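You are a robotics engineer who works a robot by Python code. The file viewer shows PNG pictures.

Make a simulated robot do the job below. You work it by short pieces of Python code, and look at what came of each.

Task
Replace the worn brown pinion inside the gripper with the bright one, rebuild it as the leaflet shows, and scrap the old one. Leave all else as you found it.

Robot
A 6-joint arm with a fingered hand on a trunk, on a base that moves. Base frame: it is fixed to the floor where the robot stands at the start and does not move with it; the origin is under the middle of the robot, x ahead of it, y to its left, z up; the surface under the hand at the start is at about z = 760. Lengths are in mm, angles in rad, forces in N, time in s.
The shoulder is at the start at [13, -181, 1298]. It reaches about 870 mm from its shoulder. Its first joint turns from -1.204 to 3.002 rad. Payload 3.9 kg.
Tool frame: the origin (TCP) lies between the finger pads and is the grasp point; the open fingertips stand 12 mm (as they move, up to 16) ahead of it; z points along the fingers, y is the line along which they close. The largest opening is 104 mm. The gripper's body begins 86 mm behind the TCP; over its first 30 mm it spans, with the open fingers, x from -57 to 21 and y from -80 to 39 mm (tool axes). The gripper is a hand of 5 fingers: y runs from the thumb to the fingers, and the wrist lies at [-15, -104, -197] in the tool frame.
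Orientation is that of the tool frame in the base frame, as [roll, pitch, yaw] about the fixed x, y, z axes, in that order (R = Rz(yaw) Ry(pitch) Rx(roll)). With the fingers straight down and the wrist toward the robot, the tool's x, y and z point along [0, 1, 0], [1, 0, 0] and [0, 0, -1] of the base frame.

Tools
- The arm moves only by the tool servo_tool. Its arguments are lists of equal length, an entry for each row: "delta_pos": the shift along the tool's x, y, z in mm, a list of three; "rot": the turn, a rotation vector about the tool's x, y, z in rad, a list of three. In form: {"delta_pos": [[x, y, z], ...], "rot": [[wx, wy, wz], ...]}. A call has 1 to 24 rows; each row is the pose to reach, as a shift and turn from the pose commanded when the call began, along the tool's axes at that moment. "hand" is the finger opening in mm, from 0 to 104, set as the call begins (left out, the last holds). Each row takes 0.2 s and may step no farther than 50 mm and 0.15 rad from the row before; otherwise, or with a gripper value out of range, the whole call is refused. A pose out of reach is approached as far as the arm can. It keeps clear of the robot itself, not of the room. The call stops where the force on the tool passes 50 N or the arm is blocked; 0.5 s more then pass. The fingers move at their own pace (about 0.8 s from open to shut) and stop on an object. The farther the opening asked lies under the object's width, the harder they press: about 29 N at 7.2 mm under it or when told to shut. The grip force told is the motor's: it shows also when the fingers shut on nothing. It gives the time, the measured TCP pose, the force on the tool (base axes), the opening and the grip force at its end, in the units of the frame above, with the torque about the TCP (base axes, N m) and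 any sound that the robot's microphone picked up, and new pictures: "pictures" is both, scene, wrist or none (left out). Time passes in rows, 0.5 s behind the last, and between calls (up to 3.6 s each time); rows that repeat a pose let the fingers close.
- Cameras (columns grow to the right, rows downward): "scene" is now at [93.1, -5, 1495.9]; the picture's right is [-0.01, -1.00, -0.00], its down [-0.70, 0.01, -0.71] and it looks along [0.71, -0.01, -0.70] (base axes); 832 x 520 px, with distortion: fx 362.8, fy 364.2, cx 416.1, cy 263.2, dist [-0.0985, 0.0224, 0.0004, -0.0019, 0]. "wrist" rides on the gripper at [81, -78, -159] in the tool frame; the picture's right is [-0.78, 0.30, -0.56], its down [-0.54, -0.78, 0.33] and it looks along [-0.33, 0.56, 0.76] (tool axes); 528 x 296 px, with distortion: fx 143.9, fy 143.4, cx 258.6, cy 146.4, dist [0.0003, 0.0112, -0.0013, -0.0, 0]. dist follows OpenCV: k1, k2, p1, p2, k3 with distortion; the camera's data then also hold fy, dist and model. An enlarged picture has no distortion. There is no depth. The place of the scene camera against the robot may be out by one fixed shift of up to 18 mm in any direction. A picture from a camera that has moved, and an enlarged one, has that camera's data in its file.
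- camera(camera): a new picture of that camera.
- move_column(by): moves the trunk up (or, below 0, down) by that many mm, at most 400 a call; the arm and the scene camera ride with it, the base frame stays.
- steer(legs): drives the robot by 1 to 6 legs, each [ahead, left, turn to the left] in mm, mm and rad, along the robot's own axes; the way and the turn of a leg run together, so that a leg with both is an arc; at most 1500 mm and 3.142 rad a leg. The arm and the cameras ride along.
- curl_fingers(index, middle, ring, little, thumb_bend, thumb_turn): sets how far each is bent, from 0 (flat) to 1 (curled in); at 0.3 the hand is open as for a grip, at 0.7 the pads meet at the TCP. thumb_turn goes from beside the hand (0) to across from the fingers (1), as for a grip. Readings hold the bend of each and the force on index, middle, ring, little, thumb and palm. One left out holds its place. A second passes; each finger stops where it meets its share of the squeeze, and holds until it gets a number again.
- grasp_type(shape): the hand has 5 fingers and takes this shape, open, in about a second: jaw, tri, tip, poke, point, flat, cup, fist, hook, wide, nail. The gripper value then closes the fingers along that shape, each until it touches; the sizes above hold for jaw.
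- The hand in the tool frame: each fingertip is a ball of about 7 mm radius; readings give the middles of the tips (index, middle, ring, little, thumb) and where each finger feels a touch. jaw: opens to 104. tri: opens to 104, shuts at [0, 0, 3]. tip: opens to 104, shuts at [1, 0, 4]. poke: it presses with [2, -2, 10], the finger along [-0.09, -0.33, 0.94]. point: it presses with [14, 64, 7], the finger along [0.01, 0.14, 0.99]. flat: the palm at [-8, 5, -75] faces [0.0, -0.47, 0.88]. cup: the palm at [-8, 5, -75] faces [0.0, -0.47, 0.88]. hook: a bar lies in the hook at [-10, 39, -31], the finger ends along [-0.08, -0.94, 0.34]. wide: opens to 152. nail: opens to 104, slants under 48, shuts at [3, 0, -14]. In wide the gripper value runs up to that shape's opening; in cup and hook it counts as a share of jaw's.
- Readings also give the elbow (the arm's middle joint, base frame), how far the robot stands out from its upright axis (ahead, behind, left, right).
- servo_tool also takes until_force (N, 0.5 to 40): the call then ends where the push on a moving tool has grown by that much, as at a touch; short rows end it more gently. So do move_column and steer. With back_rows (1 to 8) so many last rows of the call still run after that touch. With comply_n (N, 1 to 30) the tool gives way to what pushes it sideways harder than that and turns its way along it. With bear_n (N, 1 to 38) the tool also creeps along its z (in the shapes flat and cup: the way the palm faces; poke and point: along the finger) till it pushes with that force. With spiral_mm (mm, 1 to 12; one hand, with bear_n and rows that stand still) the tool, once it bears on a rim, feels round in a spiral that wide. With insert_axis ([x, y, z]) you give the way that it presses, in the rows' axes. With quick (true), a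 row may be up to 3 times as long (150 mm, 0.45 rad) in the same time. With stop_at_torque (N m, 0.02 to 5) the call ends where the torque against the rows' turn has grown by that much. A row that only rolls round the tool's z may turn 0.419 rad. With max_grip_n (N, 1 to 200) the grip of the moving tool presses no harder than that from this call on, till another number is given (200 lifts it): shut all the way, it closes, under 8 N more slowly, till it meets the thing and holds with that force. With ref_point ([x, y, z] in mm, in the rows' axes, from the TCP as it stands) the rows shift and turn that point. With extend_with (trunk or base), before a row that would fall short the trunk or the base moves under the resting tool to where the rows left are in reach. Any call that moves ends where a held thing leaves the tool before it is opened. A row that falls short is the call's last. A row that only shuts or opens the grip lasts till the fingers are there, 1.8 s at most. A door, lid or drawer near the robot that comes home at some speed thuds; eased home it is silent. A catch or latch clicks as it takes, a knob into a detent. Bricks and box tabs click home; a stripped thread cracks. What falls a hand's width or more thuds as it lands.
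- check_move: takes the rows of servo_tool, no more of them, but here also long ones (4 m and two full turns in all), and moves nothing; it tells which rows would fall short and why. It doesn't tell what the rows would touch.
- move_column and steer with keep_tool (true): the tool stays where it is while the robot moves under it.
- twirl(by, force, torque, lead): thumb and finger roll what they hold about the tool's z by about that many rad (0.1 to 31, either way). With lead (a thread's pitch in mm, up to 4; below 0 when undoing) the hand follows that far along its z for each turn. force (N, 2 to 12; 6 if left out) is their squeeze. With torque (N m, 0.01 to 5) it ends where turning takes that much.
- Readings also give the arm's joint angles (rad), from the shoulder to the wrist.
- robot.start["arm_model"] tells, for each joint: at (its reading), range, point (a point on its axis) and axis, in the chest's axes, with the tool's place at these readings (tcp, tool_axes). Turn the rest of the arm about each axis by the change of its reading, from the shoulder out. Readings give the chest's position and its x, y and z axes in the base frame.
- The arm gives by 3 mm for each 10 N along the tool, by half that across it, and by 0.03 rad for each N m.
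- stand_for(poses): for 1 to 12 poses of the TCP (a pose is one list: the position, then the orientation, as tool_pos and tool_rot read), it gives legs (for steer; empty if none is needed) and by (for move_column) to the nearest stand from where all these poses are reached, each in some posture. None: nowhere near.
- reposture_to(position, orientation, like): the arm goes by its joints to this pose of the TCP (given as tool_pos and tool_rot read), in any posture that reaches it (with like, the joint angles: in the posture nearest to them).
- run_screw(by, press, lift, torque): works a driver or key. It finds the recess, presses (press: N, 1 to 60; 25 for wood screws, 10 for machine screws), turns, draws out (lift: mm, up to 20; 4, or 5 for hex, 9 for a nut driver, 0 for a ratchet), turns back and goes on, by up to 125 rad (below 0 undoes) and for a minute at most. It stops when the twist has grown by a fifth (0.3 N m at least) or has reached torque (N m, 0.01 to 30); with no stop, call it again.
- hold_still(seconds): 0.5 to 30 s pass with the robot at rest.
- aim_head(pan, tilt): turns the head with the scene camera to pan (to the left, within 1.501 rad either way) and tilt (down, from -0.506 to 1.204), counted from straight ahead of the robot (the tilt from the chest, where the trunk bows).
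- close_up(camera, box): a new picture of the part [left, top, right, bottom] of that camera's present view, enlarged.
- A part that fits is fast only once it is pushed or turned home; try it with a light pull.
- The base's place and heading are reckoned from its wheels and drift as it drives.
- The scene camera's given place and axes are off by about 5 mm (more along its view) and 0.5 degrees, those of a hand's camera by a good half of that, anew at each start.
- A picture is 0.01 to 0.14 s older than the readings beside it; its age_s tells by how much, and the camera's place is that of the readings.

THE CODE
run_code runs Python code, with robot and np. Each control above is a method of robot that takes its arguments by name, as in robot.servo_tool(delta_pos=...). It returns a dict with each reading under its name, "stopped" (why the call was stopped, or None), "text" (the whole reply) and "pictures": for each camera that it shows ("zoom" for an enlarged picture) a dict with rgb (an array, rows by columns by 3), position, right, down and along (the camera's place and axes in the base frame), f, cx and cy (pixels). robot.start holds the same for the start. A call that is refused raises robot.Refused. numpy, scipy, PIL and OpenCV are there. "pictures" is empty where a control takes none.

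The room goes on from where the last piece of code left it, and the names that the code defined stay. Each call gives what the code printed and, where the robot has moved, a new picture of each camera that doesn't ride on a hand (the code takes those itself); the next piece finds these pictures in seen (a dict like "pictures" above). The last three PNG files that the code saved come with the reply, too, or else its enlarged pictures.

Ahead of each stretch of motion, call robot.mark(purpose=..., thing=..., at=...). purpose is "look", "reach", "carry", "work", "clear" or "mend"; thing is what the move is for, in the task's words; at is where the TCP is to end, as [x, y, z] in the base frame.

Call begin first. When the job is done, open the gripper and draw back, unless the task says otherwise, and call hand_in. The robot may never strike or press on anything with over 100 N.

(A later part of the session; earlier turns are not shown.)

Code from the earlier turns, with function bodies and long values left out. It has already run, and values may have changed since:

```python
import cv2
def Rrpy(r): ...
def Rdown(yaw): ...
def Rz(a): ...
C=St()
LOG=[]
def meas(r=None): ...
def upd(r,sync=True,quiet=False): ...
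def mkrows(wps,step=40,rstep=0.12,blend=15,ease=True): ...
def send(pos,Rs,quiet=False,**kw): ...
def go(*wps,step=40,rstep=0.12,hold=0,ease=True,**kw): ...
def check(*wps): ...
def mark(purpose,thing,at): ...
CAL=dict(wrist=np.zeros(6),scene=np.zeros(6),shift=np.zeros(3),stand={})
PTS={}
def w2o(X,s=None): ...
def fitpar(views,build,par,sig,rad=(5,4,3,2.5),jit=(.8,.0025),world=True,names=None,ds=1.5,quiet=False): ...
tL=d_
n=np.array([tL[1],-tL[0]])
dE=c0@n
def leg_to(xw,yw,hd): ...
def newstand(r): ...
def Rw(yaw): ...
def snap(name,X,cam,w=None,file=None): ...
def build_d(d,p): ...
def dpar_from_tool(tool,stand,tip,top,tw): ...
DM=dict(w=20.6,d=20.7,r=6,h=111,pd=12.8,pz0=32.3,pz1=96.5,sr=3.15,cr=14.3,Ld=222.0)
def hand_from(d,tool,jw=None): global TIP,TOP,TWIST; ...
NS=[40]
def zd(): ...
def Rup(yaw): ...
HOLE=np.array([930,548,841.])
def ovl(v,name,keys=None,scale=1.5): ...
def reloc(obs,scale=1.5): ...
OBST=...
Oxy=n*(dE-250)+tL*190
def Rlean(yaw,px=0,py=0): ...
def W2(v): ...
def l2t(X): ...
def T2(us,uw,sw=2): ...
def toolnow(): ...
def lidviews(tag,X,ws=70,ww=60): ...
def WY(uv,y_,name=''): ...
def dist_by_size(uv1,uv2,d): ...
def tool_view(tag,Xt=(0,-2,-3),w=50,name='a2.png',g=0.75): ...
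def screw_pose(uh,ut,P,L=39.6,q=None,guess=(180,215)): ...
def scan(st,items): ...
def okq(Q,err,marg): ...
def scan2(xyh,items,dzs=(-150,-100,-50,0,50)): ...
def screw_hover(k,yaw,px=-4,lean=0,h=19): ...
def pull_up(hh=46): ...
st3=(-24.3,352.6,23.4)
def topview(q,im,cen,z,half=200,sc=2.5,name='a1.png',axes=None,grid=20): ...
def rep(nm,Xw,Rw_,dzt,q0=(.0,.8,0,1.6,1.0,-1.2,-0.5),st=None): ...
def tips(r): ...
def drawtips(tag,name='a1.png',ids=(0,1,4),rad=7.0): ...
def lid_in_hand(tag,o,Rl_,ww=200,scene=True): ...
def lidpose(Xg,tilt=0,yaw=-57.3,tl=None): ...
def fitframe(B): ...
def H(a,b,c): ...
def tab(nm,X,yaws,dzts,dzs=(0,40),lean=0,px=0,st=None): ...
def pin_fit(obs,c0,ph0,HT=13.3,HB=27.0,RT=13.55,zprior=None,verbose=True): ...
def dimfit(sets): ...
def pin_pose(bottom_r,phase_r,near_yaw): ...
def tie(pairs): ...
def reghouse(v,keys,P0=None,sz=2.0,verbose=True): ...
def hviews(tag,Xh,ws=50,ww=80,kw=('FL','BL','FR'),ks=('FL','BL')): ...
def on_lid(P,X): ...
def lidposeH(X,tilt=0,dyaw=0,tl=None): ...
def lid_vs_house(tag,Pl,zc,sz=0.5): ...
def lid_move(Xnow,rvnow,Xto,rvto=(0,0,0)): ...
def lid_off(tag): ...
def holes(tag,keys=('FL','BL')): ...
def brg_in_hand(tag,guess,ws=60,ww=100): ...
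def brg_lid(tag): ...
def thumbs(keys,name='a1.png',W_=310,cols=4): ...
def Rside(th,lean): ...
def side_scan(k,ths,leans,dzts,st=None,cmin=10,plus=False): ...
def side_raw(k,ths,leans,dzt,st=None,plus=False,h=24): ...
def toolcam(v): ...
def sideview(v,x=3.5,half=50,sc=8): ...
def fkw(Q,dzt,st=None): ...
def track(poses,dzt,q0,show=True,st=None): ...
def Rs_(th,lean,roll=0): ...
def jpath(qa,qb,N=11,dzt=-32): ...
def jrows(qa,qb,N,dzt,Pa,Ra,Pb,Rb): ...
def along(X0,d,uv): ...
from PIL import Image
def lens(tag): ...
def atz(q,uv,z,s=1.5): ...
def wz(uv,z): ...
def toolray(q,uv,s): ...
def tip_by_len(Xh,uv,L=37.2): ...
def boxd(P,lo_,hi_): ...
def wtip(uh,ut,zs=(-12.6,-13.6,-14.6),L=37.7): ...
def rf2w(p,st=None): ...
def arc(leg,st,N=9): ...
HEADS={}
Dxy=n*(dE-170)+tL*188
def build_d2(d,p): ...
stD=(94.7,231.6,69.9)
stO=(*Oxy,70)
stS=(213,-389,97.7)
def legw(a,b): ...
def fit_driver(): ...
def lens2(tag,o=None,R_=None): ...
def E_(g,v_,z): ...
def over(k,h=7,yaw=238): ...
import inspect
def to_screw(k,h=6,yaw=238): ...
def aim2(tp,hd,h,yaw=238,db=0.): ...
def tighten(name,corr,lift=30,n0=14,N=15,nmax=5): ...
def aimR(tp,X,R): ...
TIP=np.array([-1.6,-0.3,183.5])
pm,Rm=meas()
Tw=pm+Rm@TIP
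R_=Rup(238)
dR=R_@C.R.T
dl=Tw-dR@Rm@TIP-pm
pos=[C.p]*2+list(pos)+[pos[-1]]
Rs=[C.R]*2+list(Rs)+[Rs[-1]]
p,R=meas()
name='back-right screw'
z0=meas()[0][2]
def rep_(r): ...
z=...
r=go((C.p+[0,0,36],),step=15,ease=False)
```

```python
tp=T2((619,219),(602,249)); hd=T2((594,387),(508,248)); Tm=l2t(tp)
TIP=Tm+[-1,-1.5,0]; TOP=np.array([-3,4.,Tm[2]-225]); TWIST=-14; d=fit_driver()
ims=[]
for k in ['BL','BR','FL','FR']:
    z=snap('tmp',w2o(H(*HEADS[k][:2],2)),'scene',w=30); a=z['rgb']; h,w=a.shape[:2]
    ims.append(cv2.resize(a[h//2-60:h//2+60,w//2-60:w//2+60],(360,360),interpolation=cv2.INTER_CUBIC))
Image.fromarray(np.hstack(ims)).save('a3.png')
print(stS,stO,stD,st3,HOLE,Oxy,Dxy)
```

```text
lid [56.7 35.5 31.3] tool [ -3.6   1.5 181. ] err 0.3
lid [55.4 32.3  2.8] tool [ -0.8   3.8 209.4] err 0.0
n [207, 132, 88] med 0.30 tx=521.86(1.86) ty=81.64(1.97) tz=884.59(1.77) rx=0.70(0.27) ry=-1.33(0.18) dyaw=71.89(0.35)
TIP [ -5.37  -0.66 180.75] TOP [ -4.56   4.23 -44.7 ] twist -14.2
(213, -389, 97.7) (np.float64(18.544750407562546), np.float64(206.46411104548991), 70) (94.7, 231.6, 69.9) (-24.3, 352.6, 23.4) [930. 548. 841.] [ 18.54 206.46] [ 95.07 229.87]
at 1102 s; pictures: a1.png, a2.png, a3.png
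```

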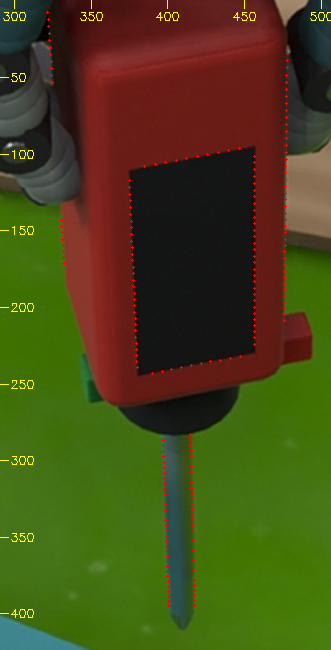

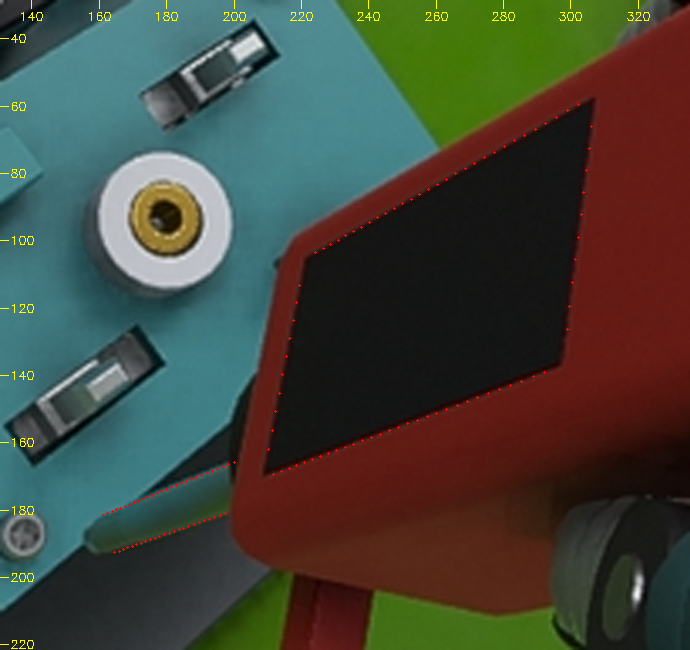

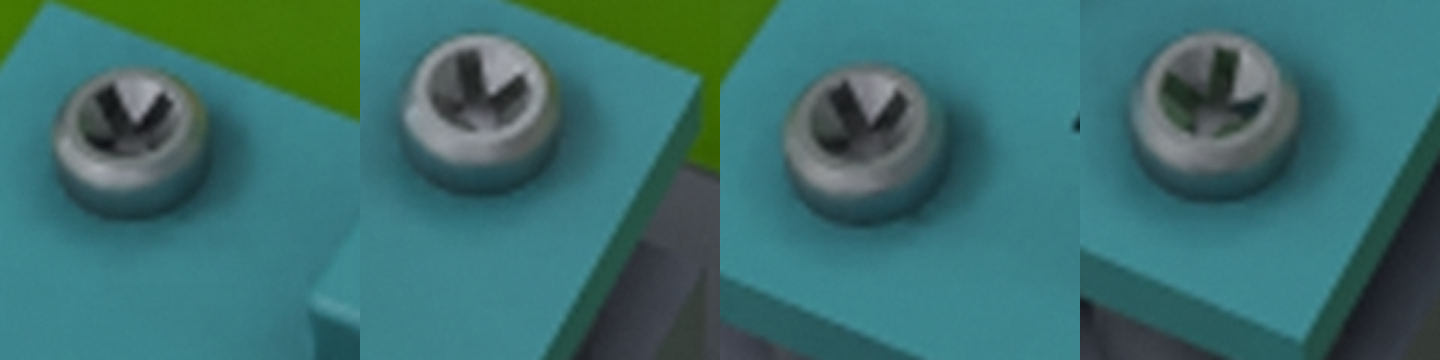

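```python
def show(i):
    r=LOG[i]; x,y,h=r['robot x, y, heading']; p=np.array(r['tool_pos']); pr=Rz(-h)@(p-[x,y,0]); R=Rrpy(r['tool_rot'])
    yaw=np.degrees(np.arctan2(R[1,0],R[0,0])-h)%360
    print(i,r['time_s'],'base',np.round([x,y,np.degrees(h)],0),'rf',pr.round(0),'ryaw %.0f'%yaw,'tilt %.0f'%np.degrees(np.arccos(-R[2,2])),'chz %.0f'%r['chest position'][2],np.round(r['joint angles'],2),'w',r['grip_width'],r['head pan, tilt'],(r['stopped'] or '')[:30])
for i in range(97,116): show(i)
print()
for i in range(338,361): show(i)
show(len(LOG)-1)
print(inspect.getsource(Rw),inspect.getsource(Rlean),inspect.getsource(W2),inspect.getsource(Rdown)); print(OBST.keys()); print(PTS)
```

```text
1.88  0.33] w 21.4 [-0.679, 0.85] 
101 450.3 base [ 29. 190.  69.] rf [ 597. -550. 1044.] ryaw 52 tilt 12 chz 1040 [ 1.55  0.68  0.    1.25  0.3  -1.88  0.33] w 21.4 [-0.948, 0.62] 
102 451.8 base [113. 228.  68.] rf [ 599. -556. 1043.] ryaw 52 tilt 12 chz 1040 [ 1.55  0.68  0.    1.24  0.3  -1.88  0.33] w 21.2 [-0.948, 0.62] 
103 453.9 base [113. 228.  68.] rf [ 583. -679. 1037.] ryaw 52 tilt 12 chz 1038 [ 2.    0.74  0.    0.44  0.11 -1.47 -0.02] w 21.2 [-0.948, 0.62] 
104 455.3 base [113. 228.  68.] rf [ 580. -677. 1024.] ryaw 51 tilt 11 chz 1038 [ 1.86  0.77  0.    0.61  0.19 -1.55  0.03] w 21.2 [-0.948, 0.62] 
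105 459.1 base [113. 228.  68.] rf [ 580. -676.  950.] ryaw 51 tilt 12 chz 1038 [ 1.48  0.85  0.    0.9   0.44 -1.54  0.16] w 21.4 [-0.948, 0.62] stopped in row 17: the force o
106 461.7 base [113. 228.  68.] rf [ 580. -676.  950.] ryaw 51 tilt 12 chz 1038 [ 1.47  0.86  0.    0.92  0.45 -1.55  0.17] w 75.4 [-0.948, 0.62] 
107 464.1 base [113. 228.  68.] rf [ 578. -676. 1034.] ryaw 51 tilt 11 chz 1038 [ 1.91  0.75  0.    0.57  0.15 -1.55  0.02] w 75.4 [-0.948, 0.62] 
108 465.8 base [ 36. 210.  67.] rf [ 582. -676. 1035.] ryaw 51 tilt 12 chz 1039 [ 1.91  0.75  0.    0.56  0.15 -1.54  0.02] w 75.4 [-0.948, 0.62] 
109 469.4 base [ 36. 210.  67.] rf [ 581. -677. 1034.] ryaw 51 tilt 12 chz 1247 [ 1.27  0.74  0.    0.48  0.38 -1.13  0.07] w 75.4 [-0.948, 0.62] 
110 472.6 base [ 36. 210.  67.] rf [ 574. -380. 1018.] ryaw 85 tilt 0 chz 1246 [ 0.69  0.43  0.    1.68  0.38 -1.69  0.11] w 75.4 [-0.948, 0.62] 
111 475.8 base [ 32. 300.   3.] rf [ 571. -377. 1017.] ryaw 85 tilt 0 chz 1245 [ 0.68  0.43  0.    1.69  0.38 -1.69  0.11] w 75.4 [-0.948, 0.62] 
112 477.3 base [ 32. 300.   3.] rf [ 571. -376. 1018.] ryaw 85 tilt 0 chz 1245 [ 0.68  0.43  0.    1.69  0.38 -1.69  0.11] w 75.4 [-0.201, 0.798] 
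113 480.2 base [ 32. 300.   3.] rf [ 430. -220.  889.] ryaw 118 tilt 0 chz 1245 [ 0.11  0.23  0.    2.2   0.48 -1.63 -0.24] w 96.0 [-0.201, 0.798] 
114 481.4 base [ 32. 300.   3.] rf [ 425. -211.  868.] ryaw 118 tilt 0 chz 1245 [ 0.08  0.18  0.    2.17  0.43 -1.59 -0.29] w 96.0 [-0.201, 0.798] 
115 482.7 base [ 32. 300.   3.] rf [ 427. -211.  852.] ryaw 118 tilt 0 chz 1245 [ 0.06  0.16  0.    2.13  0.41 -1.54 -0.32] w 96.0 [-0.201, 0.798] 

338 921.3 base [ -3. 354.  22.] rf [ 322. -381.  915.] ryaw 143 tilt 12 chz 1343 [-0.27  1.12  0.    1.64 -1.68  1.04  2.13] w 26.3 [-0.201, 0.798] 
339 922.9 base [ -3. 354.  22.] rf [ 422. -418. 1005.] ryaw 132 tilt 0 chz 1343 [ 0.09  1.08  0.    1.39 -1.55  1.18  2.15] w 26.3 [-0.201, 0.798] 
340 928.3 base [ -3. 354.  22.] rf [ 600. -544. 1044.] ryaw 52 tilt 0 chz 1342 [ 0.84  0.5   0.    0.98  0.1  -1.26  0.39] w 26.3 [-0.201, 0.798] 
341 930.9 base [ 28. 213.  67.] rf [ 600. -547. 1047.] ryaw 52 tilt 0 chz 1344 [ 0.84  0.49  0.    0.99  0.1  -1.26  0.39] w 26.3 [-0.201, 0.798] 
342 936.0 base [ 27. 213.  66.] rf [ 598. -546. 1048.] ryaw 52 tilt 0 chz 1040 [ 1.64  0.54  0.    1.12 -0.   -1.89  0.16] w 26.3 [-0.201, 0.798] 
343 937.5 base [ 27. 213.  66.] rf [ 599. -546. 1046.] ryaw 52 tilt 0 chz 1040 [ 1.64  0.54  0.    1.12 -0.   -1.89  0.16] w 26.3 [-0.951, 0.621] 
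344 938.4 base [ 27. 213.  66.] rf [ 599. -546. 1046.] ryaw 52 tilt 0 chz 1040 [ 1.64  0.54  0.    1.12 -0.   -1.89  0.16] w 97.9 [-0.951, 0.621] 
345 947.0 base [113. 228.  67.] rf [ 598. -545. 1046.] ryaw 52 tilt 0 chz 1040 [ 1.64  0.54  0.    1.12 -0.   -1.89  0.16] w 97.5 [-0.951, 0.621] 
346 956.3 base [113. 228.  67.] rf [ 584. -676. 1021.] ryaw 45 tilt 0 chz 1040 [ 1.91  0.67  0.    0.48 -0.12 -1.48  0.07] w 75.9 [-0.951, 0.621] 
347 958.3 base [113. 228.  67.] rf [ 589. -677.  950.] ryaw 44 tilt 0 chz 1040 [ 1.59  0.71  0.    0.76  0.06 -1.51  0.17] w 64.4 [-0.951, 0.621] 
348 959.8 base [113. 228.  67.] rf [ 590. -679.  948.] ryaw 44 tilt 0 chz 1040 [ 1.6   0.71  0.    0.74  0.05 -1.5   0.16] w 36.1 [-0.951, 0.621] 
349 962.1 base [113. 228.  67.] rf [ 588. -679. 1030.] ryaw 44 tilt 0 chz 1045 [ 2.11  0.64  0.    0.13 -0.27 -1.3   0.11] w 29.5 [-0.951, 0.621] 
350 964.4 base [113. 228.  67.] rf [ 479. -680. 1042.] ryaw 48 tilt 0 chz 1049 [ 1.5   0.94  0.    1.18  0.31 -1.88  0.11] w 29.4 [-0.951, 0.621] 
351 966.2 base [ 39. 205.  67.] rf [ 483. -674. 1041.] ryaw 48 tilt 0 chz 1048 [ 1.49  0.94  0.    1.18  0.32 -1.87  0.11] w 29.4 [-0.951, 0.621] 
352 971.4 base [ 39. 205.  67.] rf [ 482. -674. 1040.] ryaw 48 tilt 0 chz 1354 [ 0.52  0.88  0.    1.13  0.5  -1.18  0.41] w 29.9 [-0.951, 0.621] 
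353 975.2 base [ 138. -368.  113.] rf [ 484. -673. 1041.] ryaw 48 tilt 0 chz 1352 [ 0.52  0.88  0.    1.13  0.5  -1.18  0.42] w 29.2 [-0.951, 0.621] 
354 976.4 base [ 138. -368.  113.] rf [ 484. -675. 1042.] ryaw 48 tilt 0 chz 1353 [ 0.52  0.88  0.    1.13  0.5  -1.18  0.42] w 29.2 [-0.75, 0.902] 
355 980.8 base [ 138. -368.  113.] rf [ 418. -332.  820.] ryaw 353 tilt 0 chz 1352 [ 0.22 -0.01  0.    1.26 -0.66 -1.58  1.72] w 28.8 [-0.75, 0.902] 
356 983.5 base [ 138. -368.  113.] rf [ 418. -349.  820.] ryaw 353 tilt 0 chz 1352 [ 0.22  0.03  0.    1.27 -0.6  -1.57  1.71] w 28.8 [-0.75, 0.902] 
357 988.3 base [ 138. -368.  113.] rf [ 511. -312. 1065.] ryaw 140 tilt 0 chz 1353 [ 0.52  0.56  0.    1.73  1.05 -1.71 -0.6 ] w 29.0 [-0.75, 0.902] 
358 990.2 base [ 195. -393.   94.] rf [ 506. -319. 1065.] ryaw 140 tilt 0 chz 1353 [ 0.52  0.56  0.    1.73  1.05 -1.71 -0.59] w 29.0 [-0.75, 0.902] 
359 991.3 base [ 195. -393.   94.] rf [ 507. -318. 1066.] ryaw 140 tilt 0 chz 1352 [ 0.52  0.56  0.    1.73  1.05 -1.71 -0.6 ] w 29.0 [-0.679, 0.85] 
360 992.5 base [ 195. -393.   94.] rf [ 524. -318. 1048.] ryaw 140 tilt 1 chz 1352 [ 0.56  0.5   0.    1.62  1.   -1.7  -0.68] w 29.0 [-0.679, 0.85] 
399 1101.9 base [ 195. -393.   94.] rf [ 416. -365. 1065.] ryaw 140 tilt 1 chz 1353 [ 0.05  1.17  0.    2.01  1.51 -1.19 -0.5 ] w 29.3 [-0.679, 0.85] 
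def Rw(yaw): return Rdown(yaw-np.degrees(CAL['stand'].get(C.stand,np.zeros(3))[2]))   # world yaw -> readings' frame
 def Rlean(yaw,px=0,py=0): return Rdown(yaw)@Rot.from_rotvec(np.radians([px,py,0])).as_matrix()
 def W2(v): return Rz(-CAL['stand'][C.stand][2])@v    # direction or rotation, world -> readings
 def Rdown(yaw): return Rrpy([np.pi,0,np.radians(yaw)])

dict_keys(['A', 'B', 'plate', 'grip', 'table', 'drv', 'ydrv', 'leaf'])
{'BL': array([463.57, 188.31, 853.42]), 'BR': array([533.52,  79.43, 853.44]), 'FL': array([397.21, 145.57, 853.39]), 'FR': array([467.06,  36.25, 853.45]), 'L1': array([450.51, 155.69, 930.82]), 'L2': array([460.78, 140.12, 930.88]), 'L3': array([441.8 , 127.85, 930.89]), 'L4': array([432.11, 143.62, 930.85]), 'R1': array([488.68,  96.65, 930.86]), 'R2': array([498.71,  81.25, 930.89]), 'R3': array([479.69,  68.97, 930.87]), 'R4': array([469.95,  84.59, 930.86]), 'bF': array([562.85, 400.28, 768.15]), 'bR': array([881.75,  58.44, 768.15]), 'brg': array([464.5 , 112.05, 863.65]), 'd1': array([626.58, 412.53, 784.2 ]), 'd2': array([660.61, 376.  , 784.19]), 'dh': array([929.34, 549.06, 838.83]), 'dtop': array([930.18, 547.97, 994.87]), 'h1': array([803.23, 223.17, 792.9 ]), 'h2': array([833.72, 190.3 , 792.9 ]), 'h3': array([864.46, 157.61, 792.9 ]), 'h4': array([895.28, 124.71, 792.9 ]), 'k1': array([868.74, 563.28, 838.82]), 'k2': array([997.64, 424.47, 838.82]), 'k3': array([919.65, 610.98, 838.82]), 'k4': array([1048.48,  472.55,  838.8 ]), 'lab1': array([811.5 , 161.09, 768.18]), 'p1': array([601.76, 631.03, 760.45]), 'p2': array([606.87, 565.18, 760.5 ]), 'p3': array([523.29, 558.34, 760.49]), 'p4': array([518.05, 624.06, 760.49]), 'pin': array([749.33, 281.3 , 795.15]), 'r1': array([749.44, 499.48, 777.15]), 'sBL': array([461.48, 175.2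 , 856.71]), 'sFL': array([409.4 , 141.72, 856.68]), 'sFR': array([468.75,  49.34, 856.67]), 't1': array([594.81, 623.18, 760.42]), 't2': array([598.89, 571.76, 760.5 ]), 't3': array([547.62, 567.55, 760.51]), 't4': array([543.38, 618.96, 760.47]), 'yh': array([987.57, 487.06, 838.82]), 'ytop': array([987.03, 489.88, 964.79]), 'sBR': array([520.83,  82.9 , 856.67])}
at 1102 s; pictures: none, as the robot has not moved
```

```python
dT=(Tm-TIP)*0.5; TIP=TIP+dT; TOP=TOP+dT
x,y,h=C.r['robot x, y, heading']; pm,Rm=meas(); offp=C.p-pm; print(offp)
def rfp(p): return np.r_[x,y,0]+Rz(h)@np.array(p,float)
hw=np.degrees(h+CAL['stand'][C.stand][2]); print(hw)
w1=(rfp([510,-440,1062])+offp,Rup(hw+100)); w2=(rfp([600,-545,1045])+offp,Rup(hw+48))
check(w1,w2)
q0=np.array(C.r['joint angles'])
for dzt in (-250,-243):
    for z in (1028,950): rep('hole',[930,548,z],Rdown(118),dzt,q0=[1.8,.7,0,.6,0,-1.5,.1],st=stD)
print(leg_to(*stO))
```

```text
[-0.6  1.   4.1]
97.68236923841827
every row is in reach
Traceback (most recent call last):
  File "code195", line 6, in evv
    Q,err,marg,sv,el=ev(x,y,hd,dzt,poses,q0,it=it); p,R,ax,pt=fkb(Q); P_=cw+pt@Rw_.T; T_=cw+p@Rw_.T; RT=Rw_@R
                     ~~^^^^^^^^^^^^^^^^^^^^^^^^^^^
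  File "code65", line 7, in ev
    Q,err,marg,pt=ikb(Pc,Rt,q0,it=it); p,R,ax,pt=fkb(Q)
                  ~~~^^^^^^^^^^^^^^^^
  File "code12", line 14, in ikb
    p,R,ax,pt=fkb(Q)
              ~~~^^^
  File "code12", line 10, in fkb
    return R@np.array(AM['tcp'])+t,R@_R0,np.stack(ax,1),np.stack(pt,1)
                                         ~~~~~~~~^^^^^^
ValueError: need at least one array to stack
at 1102 s; pictures: scene
```

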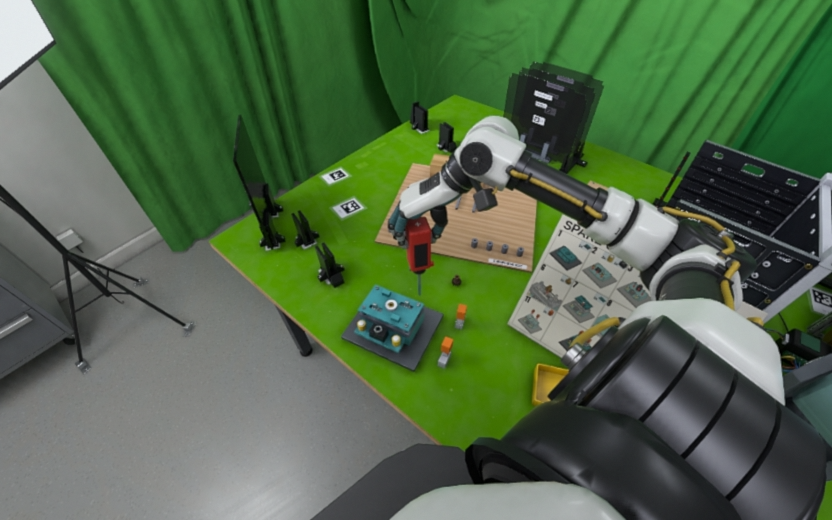

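```python
idx=[0,1,3,4,5,6]
print(n,tL,dE)
for dzt in (-250,-243):
    for z in (1028,950): rep('hole',[930,548,z],Rdown(118),dzt,q0=[1.8,.7,0,.6,0,-1.5,.1],st=stD)
print(leg_to(*stO)); print([np.round(dE-n@np.array(s[:2]),0) for s in arc(legw((212.2,-387.3,97.7),stO),(212.2,-387.3,97.7))], dE-n@np.array(stD[:2]))
print(C.r['trunk travel left (down, up)'],[LOG[i]['trunk travel left (down, up)'] for i in (341,342,349,350)])
```

```text
[0.95 0.32] [-0.32  0.95] 332.89352759705173
hole     -250 err 0.0 marg 0.40 sv 19 vis -20 [ 1.95  0.68  0.    0.43 -0.1  -1.46  0.01] {'A': 80}
hole     -250 err 0.0 marg 0.48 sv 40 vis -10 [ 1.55  0.75  0.    0.8   0.15 -1.52  0.1 ] {'A': 49, 'drv': 57}
hole     -243 err 0.0 marg 0.42 sv 20 vis -21 [ 1.91  0.68  0.    0.45 -0.08 -1.46  0.01] {'A': 86}
hole     -243 err 0.0 marg 0.50 sv 40 vis -9 [ 1.53  0.75  0.    0.8   0.15 -1.51  0.11] {'A': 55, 'drv': 57}
[575.1277728505788, 258.7263124075236, -0.483148487963194]
[np.float64(254.0), np.float64(270.0), np.float64(281.0), np.float64(288.0), np.float64(290.0), np.float64(287.0), np.float64(279.0), np.float64(267.0), np.float64(250.0)] 169.80413414316249
[-456.0, 1.0] [[-446.0, 11.0], [-150.0, 307.0], [-151.0, 306.0], [-156.0, 301.0]]
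at 1102 s; pictures: none, as the robot has not moved
```

```python
mark('carry','screwdriver',w2o([930,548,1028]))
r=go(w1,w2,step=40,rstep=0.12); print(r['fingertips'])
if not r['stopped']:
    r=robot.steer(legs=[leg_to(*stO)]); upd(r); newstand(r)
if not r['stopped']:
    by=-(-r['trunk travel left (down, up)'][0]-151); print(by)
    r=robot.move_column(by=by,keep_tool=True); upd(r)
    r=robot.aim_head(pan=-0.95,tilt=0.62); upd(r); print(r['fingertips'],r['trunk travel left (down, up)'])
    a=snap('t290',w2o(PTS['t2'])+[-20,20,0],'scene',w=139); ovl(a,'a1.png',keys=['t1','t2','t3','t4'])
    b=snap('h290',w2o((PTS['h2']+PTS['h3'])/2),'scene',w=139); ovl(b,'a2.png',keys=['h1','h2','h3','h4'])
```

```text
t 1106.2 pos [ 700.6  243.9 1044.8] rpy [179.11  -0.06 141.75] F [0.1, 0.0, -3.4] M [0.01, 0.03, -0.02] w 29.3 gf 29.0 ff [15.3, 15.0, 2.3, 0.0, 30.4, 0.0] stop None
   > touch: [[7.2, 23.2, 3.5], [-10.7, 30.1, 4.9], [-23.0, 20.4, 0.5], -, [-9.8, -16.1, 1.7]]
   > joints allow a turn about the tool's z of: [0.698, -0.873]
   > stops so far: 2
[[7.5, 27.0, 3.5], [-9.6, 33.4, 5.0], [-27.5, 22.4, 0.0], [-43.2, 21.5, -11.8], [-11.6, -19.7, 1.8]]
t 1111.2 pos [ 780.9  541.1 1044.8] rpy [179.16  -0.06 114.36] F [0.7, 0.5, -3.2] M [0.01, 0.0, -0.06] w 28.8 gf 29.3 ff [14.9, 14.5, 3.2, 0.0, 29.5, 0.0] stop None
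   > touch: [[6.4, 24.7, 3.9], [-11.6, 28.8, 5.7], [-23.8, 20.1, 0.4], -, [-8.6, -15.8, 2.8]]
   > stops so far: 2
stand 19 (40.3, 205.1, 1.157) [-23.26  -5.77   0.07]
-305.0
t 1116.2 pos [ 780.7  541.9 1045.1] rpy [179.11  -0.06 114.36] F [-0.7, 0.5, -3.3] M [0.01, 0.01, 0.01] w 28.6 gf 28.9 ff [17.7, 12.6, 3.7, 0.1, 29.7, 0.0] stop None
   > touch: [[5.7, 24.3, 4.3], [-9.9, 28.7, 5.8], [-22.9, 19.4, 1.2], -, [-8.8, -15.6, 3.0]]
   > stops so far: 2
t 1117.4 pos [ 781.3  540.6 1042.9] rpy [179.16  -0.06 114.36] F [-0.2, -0.2, -2.4] M [0.0, 0.0, -0.01] w 28.6 gf 28.9 ff [17.7, 12.5, 3.8, 0.0, 29.7, 0.0] stop None
   > touch: [[6.4, 24.4, 4.3], [-10.3, 28.6, 5.8], [-22.4, 19.9, 0.2], -, [-8.7, -16.0, 3.3]]
   > stops so far: 2
[[6.8, 26.7, 4.2], [-9.3, 33.2, 6.2], [-27.2, 20.5, 0.7], [-43.2, 21.5, -11.8], [-9.3, -19.6, 2.3]] [-151.0, 306.0]
at 1117 s; pictures: scene, a1.png, a2.png
```

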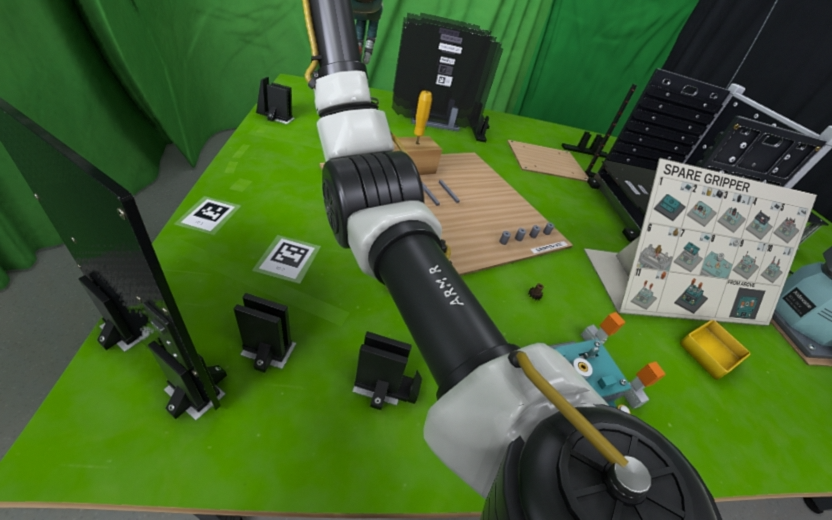

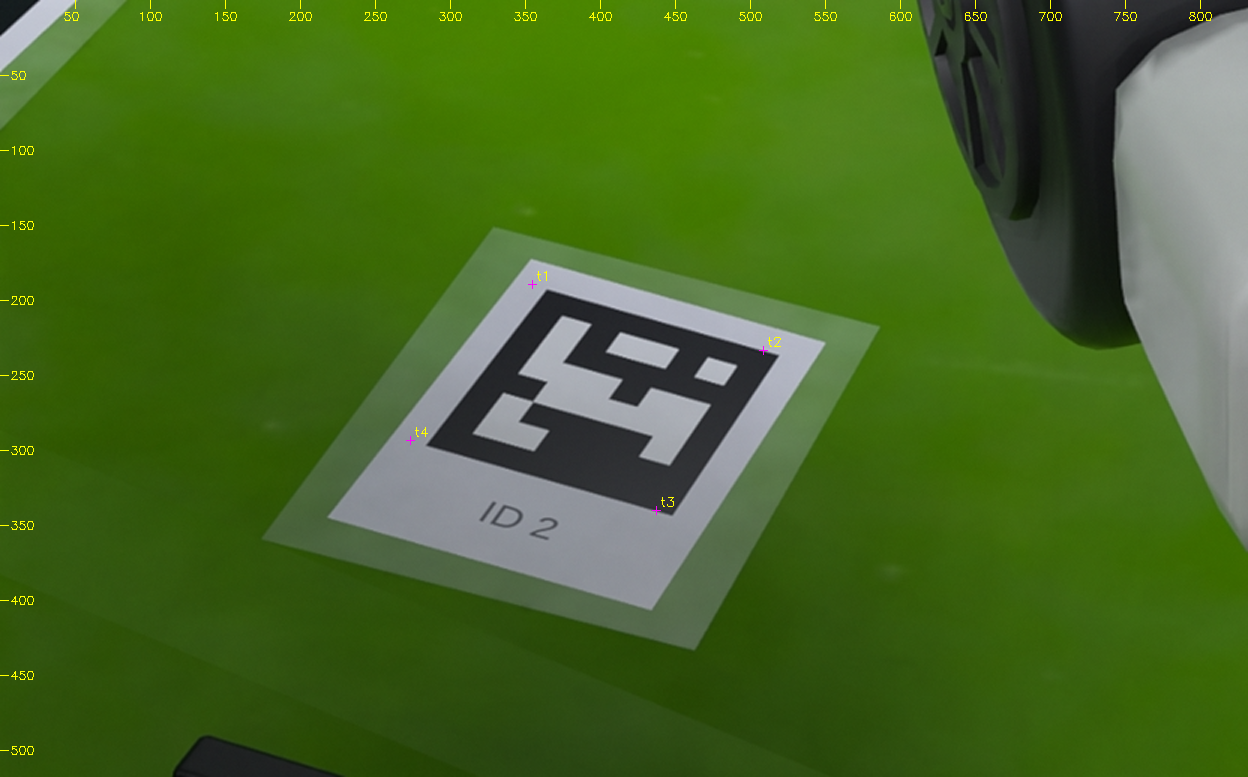

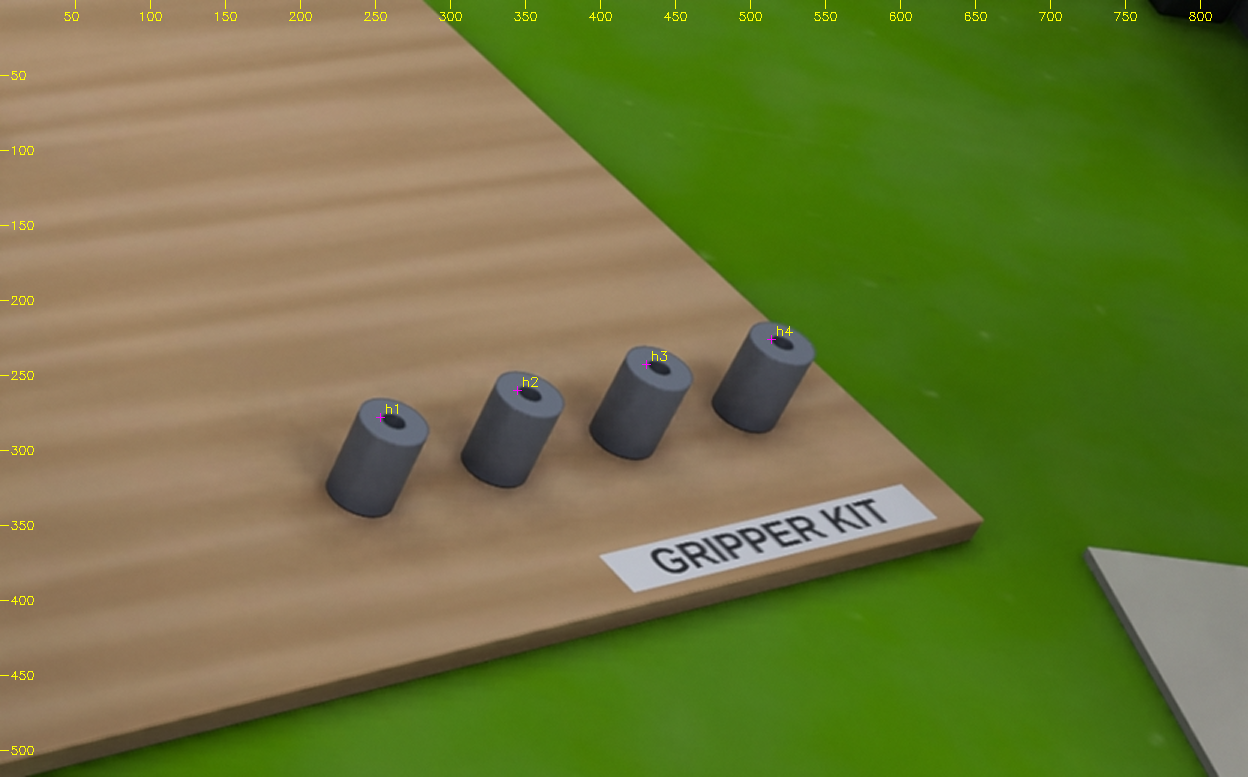

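```python
reloc({'t290':{'t1':(546,290),'t2':(779,355),'t3':(673,516),'t4':(426,445)},'h290':{'h1':(394,421),'h2':(530,394),'h3':(659,368),'h4':(783,343)}})
leg=leg_to(*Dxy,70); print(leg)
assert abs(leg[1]+80)<25 and abs(leg[0])<70
mark('carry','screwdriver',w2o([930,548,1028]))
r=robot.steer(legs=[leg]); upd(r); newstand(r); print(r['fingertips'])
a=snap('t291',w2o(PTS['t2'])+[-20,20,0],'scene',w=139); ovl(a,'a1.png',keys=['t1','t2','t3','t4'])
b=snap('h291',w2o((PTS['h2']+PTS['h3'])/2),'scene',w=139); ovl(b,'a2.png',keys=['h1','h2','h3','h4'])
c_=snap('k291',w2o(HOLE),'wrist',w=130); ovl(c_,'a3.png',keys=['dh','k1','k2','k3','k4','yh'],scale=2)
```

```text
stand 19 change [-0.22  3.89 -0.56] rms mm 0.11 world [ 16.83 203.21] 70.14822404383862 gap 252.65891965563
[51.72577327799301, -64.47663298682667, -0.0025869975956045455]
t 1118.9 pos [ 863.3  560.6 1040.5] rpy [179.22   0.   114.19] F [-0.1, -0.3, -3.4] M [0.0, 0.04, 0.05] w 28.6 gf 29.0 ff [17.3, 12.7, 3.9, 0.0, 29.6, 0.0] stop None
   > touch: [[5.9, 24.7, 4.5], [-9.7, 27.8, 5.6], [-23.6, 20.0, 1.0], -, [-9.0, -15.3, 2.5]]
   > stops so far: 2
stand 20 (122.7, 229.0, 1.157) [-25.27   3.6    0.07]
[[6.8, 26.7, 4.2], [-9.3, 33.2, 6.2], [-27.2, 20.5, 0.7], [-43.2, 21.5, -11.8], [-10.3, -19.9, 1.8]]
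at 1119 s; pictures: scene, a1.png, a2.png, a3.png
```

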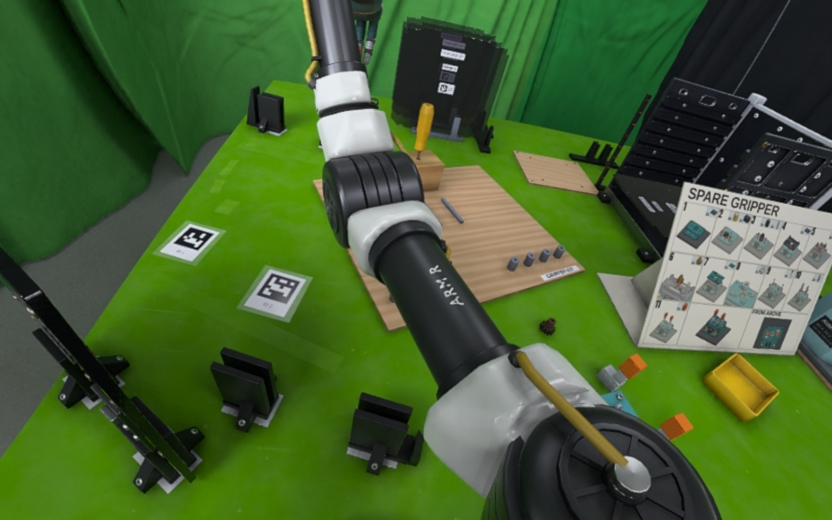

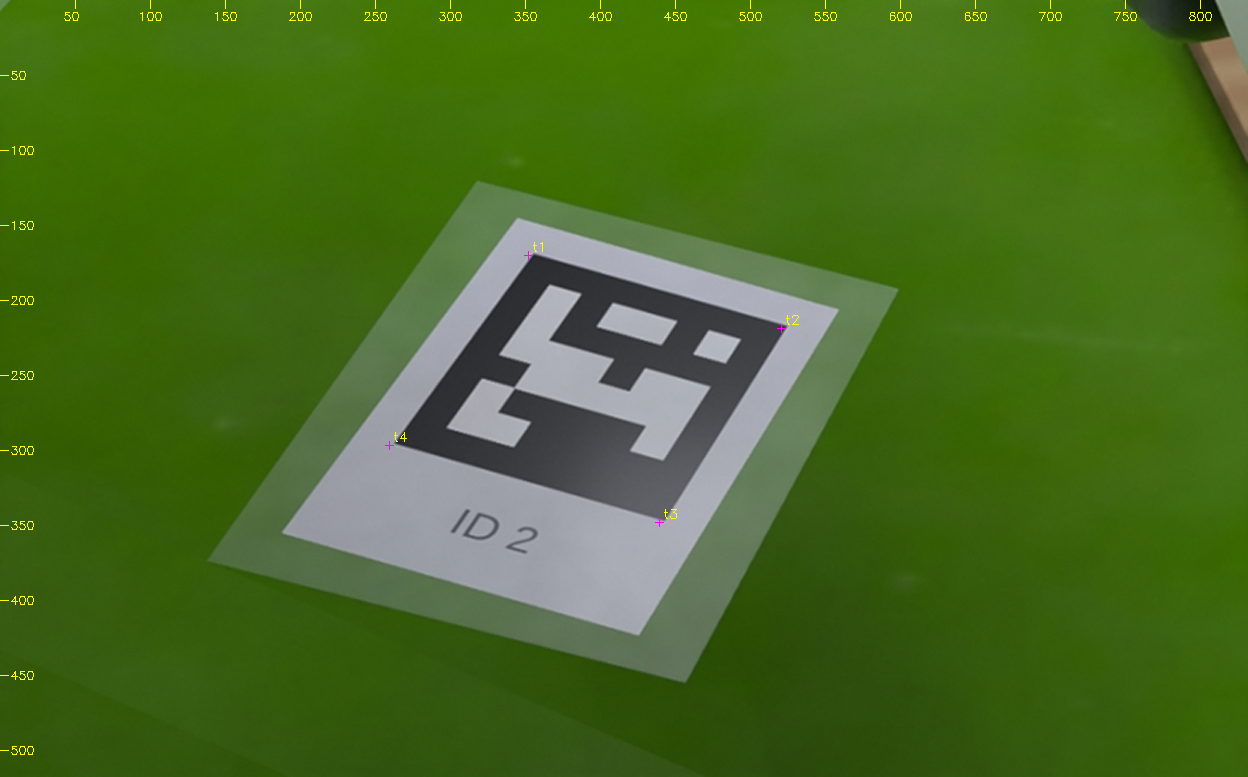

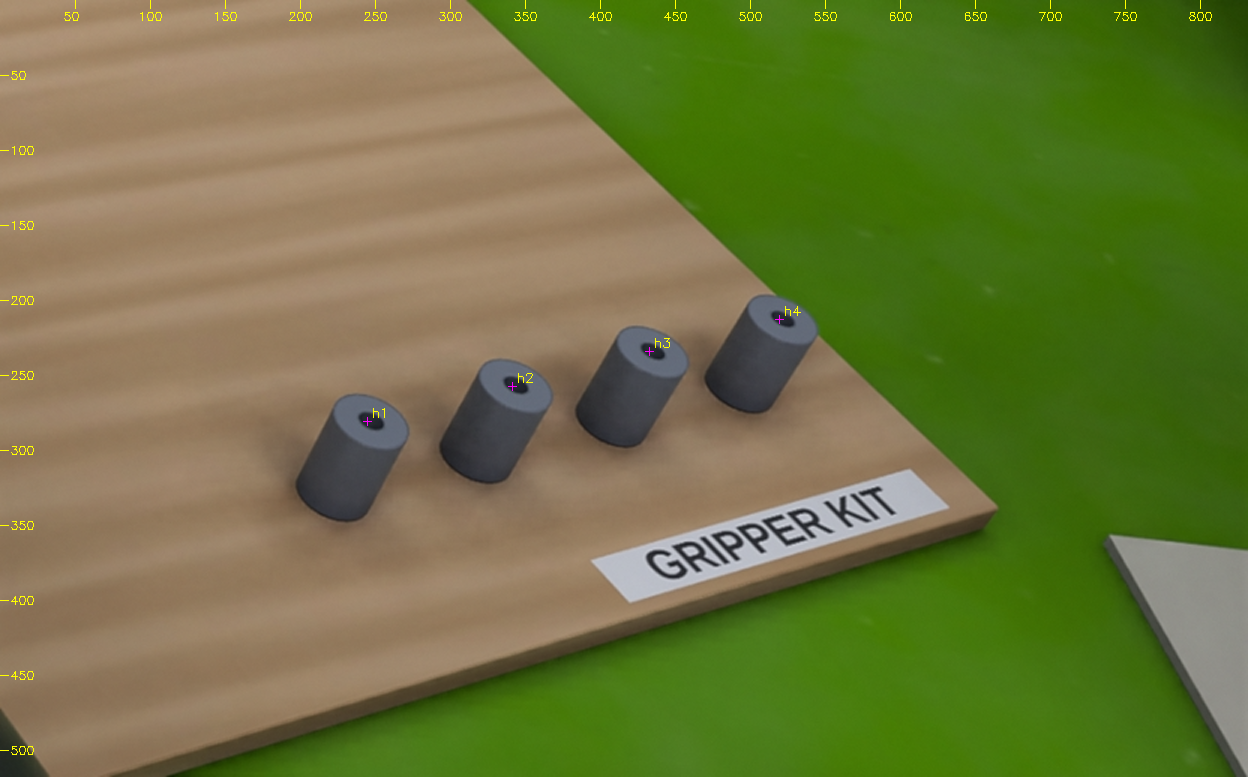

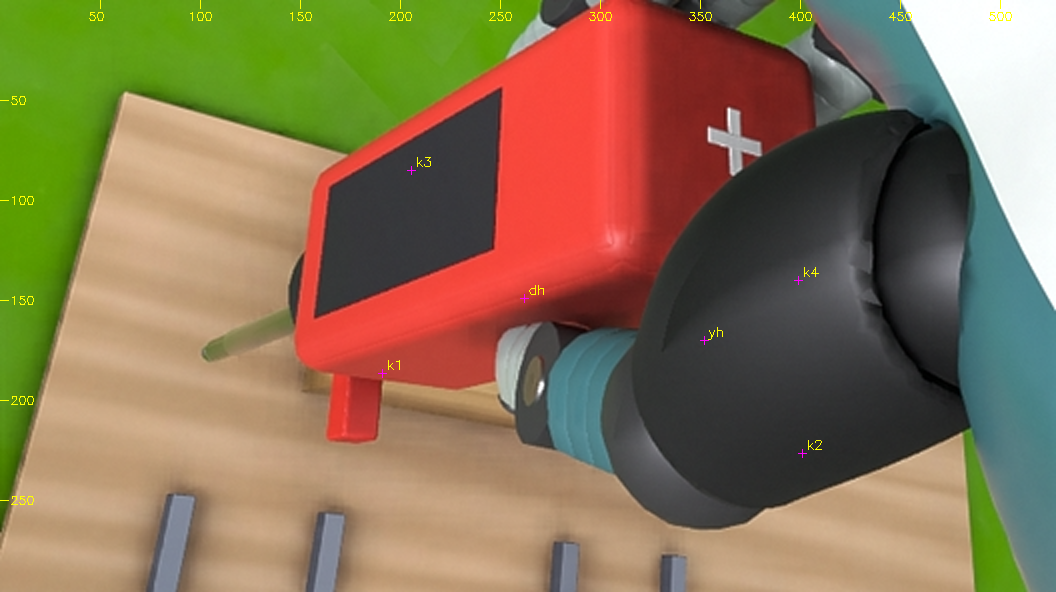

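```python
reloc({'t291':{'t1':(534,254),'t2':(788,326),'t3':(666,521),'t4':(396,444)},'h291':{'h1':(371,421),'h2':(516,385),'h3':(653,351),'h4':(783,319)}})
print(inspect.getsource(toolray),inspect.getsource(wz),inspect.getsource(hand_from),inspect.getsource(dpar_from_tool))
def fit_driver_w():
    NS[0]+=1; t=str(NS[0]); p,R=toolnow()
    vs=[snap('wB'+t,p+R@[0,0,40],'wrist',w=130),snap('wT'+t,p+R@[0,0,150],'wrist',w=60)]
    for v in vs: v['jid']=v['cam']
    d=dict(DM,**dpar_from_tool((p,R),C.stand,TIP,TOP,TWIST))
    d=fitpar(vs,build_d,d,dict(tx=5,ty=5,tz=1,rx=1.5,ry=1.5,dyaw=6),rad=(14,10,7,5,3),jit=(.3,.001),ds=2,names=['a1.png','a2.png']); hand_from(d,(p,R)); return d
TIP=np.array([-7,-2,180.5]); TOP=np.array([-5.5,4,-45]); TWIST=-20
d=fit_driver_w()
```

```text
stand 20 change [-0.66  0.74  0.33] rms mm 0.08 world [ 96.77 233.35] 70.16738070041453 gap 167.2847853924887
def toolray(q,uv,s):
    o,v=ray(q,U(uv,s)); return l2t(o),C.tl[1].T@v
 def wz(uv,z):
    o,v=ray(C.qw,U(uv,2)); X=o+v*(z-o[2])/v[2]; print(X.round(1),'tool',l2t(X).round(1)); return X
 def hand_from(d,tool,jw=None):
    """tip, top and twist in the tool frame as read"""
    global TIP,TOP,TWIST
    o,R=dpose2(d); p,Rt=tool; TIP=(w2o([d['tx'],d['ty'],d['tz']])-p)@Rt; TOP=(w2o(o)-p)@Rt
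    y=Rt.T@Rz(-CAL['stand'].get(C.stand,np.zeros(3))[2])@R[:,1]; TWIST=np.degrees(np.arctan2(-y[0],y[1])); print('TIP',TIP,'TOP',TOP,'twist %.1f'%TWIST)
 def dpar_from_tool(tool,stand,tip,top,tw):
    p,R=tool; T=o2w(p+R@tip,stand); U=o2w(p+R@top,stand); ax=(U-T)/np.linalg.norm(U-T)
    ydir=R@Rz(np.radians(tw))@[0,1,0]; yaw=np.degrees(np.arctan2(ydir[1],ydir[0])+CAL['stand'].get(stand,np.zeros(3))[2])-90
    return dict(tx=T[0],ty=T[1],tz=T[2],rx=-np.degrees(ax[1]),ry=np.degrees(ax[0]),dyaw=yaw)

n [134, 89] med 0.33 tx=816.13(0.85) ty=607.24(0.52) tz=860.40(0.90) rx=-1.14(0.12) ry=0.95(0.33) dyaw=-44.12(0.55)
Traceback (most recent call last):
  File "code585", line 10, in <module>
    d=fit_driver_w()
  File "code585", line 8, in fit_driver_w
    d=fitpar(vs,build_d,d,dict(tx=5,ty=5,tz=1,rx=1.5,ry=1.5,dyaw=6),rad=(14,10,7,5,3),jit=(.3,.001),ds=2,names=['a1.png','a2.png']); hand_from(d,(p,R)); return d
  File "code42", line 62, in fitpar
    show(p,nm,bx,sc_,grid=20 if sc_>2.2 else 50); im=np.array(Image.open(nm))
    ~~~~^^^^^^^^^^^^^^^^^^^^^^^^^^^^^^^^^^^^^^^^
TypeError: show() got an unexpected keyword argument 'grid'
at 1119 s; pictures: 3926_zoom.png, 3929_zoom.png
```

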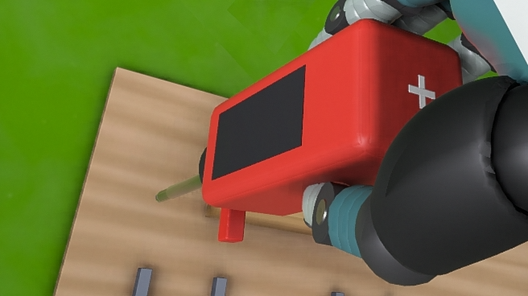

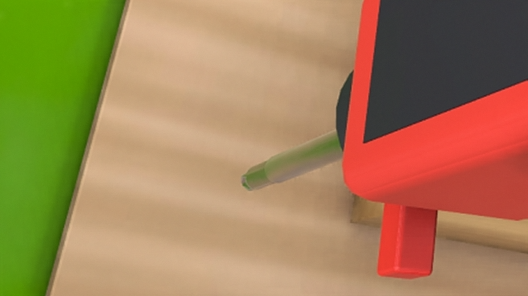

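```python
import linecache
showlog=show
src=''.join(linecache.cache['code18'][2]); i=src.index('def show('); j=src.index("g=V['g0']",i); exec(src[i:j])
d=fit_driver_w()
pm,Rm=meas(); yawH=-47.7+180+TWIST; print('hand yaw',yawH,'now',np.degrees(np.arctan2(Rm[1,0],Rm[0,0])+CAL['stand'][C.stand][2]))
for yw in (yawH,116,120):
    Rh=Rup(yw); ph=w2o([929.5,549,838.8+10])-Rh@TIP; print(yw,ph); check((ph,Rh))
```

```text
n [133, 88] med 0.34 tx=816.14(0.85) ty=607.25(0.52) tz=860.40(0.90) rx=-1.14(0.12) ry=0.94(0.33) dyaw=-44.13(0.55)
TIP [ -6.33  -2.47 180.15] TOP [ -4.     5.39 -45.2 ] twist -18.0
hand yaw 114.34881887618837 now 118.06665237335135
114.34881887618837 [ 969.73  490.49 1028.99]
every row is in reach
116 [ 969.65  490.34 1028.99]
every row is in reach
120 [ 969.47  489.97 1028.99]
every row is in reach
at 1119 s; pictures: scene, a1.png, a2.png
```

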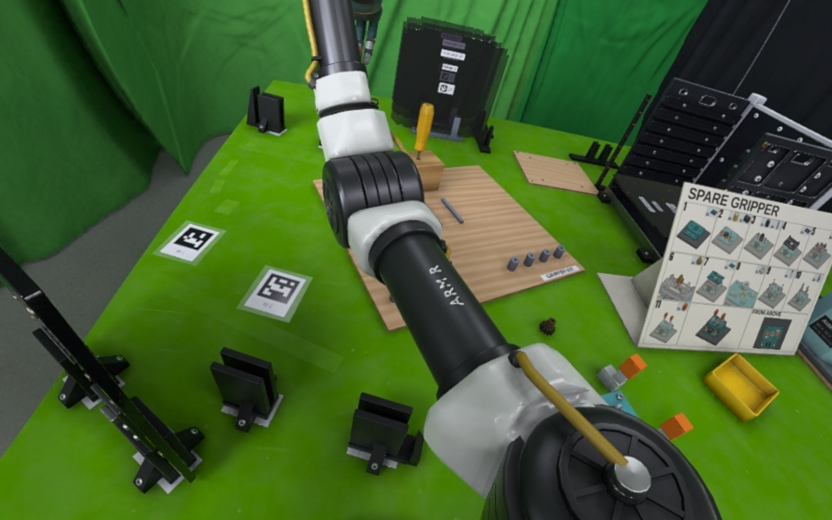

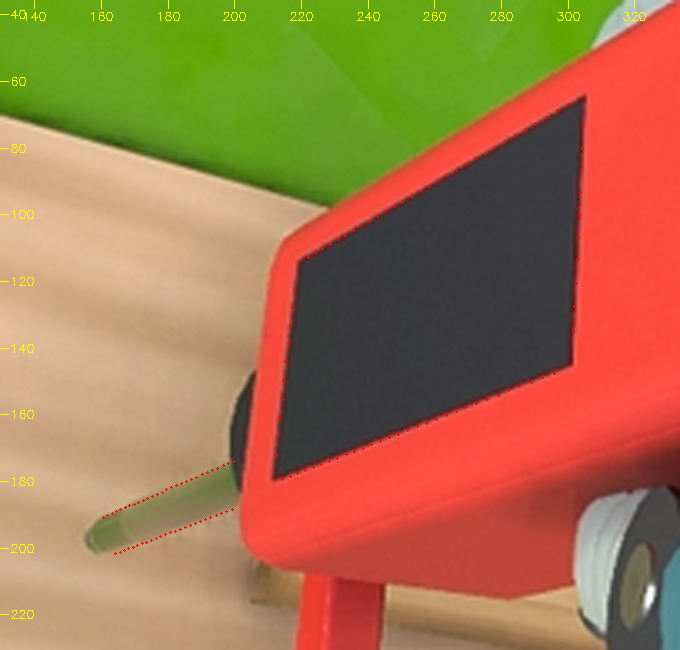

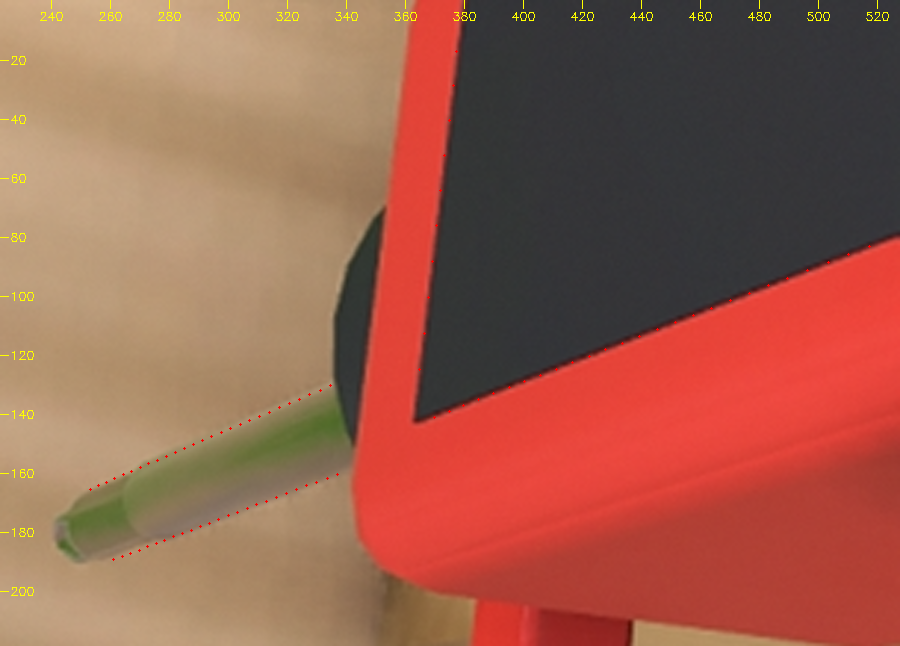

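```python
Rh=Rup(116); ph=w2o([929.5,549,838.8+10])-Rh@TIP
mark('carry','screwdriver',ph)
r=go((C.p+(ph-C.p)*[.7,.7,.4],),(ph,Rh),step=25,hold=1); print(r['fingertips'],r['joint angles'],r['chest position'])
d=fit_driver_w()
c_=snap('k292',w2o(HOLE),'wrist',w=40); ovl(c_,'a3.png',keys=['dh'],scale=2)
c2=snap('K292',w2o(HOLE),'wrist',w=170); ovl(c2,'a1.png',keys=['dh','k1','k2','k3','k4','yh'],scale=2)
```

```text
t 1121.4 pos [ 965.8  489.6 1030.7] rpy [178.13  -0.57 112.13] F [-0.2, 0.6, -3.1] M [0.04, 0.02, -0.01] w 27.9 gf 28.7 ff [15.9, 14.8, 4.5, 0.0, 29.7, 0.1] stop None
   > touch: [[6.0, 23.5, 3.8], [-10.5, 29.1, 6.2], [-23.1, 19.4, 1.0], -, [-10.0, -15.4, 2.3]]
   > joints allow a turn about the tool's z of: [0.524, -0.349]
   > stops so far: 2
[[6.8, 26.7, 4.2], [-9.8, 33.3, 6.0], [-27.5, 21.2, 1.2], [-43.2, 21.5, -11.8], [-10.3, -19.9, 1.8]] [1.801, 0.686, 0.0, 0.686, -0.04, -1.564, 0.075] [138.1, 259.5, 1041.9]
n [134, 88] med 0.23 tx=927.58(0.84) ty=545.88(0.53) tz=850.93(0.90) rx=-0.18(0.13) ry=0.10(0.33) dyaw=-45.60(0.55)
TIP [ -7.12  -2.85 179.87] TOP [ -4.08   5.39 -45.46] twist -18.5
at 1121 s; pictures: scene, a2.png, a3.png, a1.png
```

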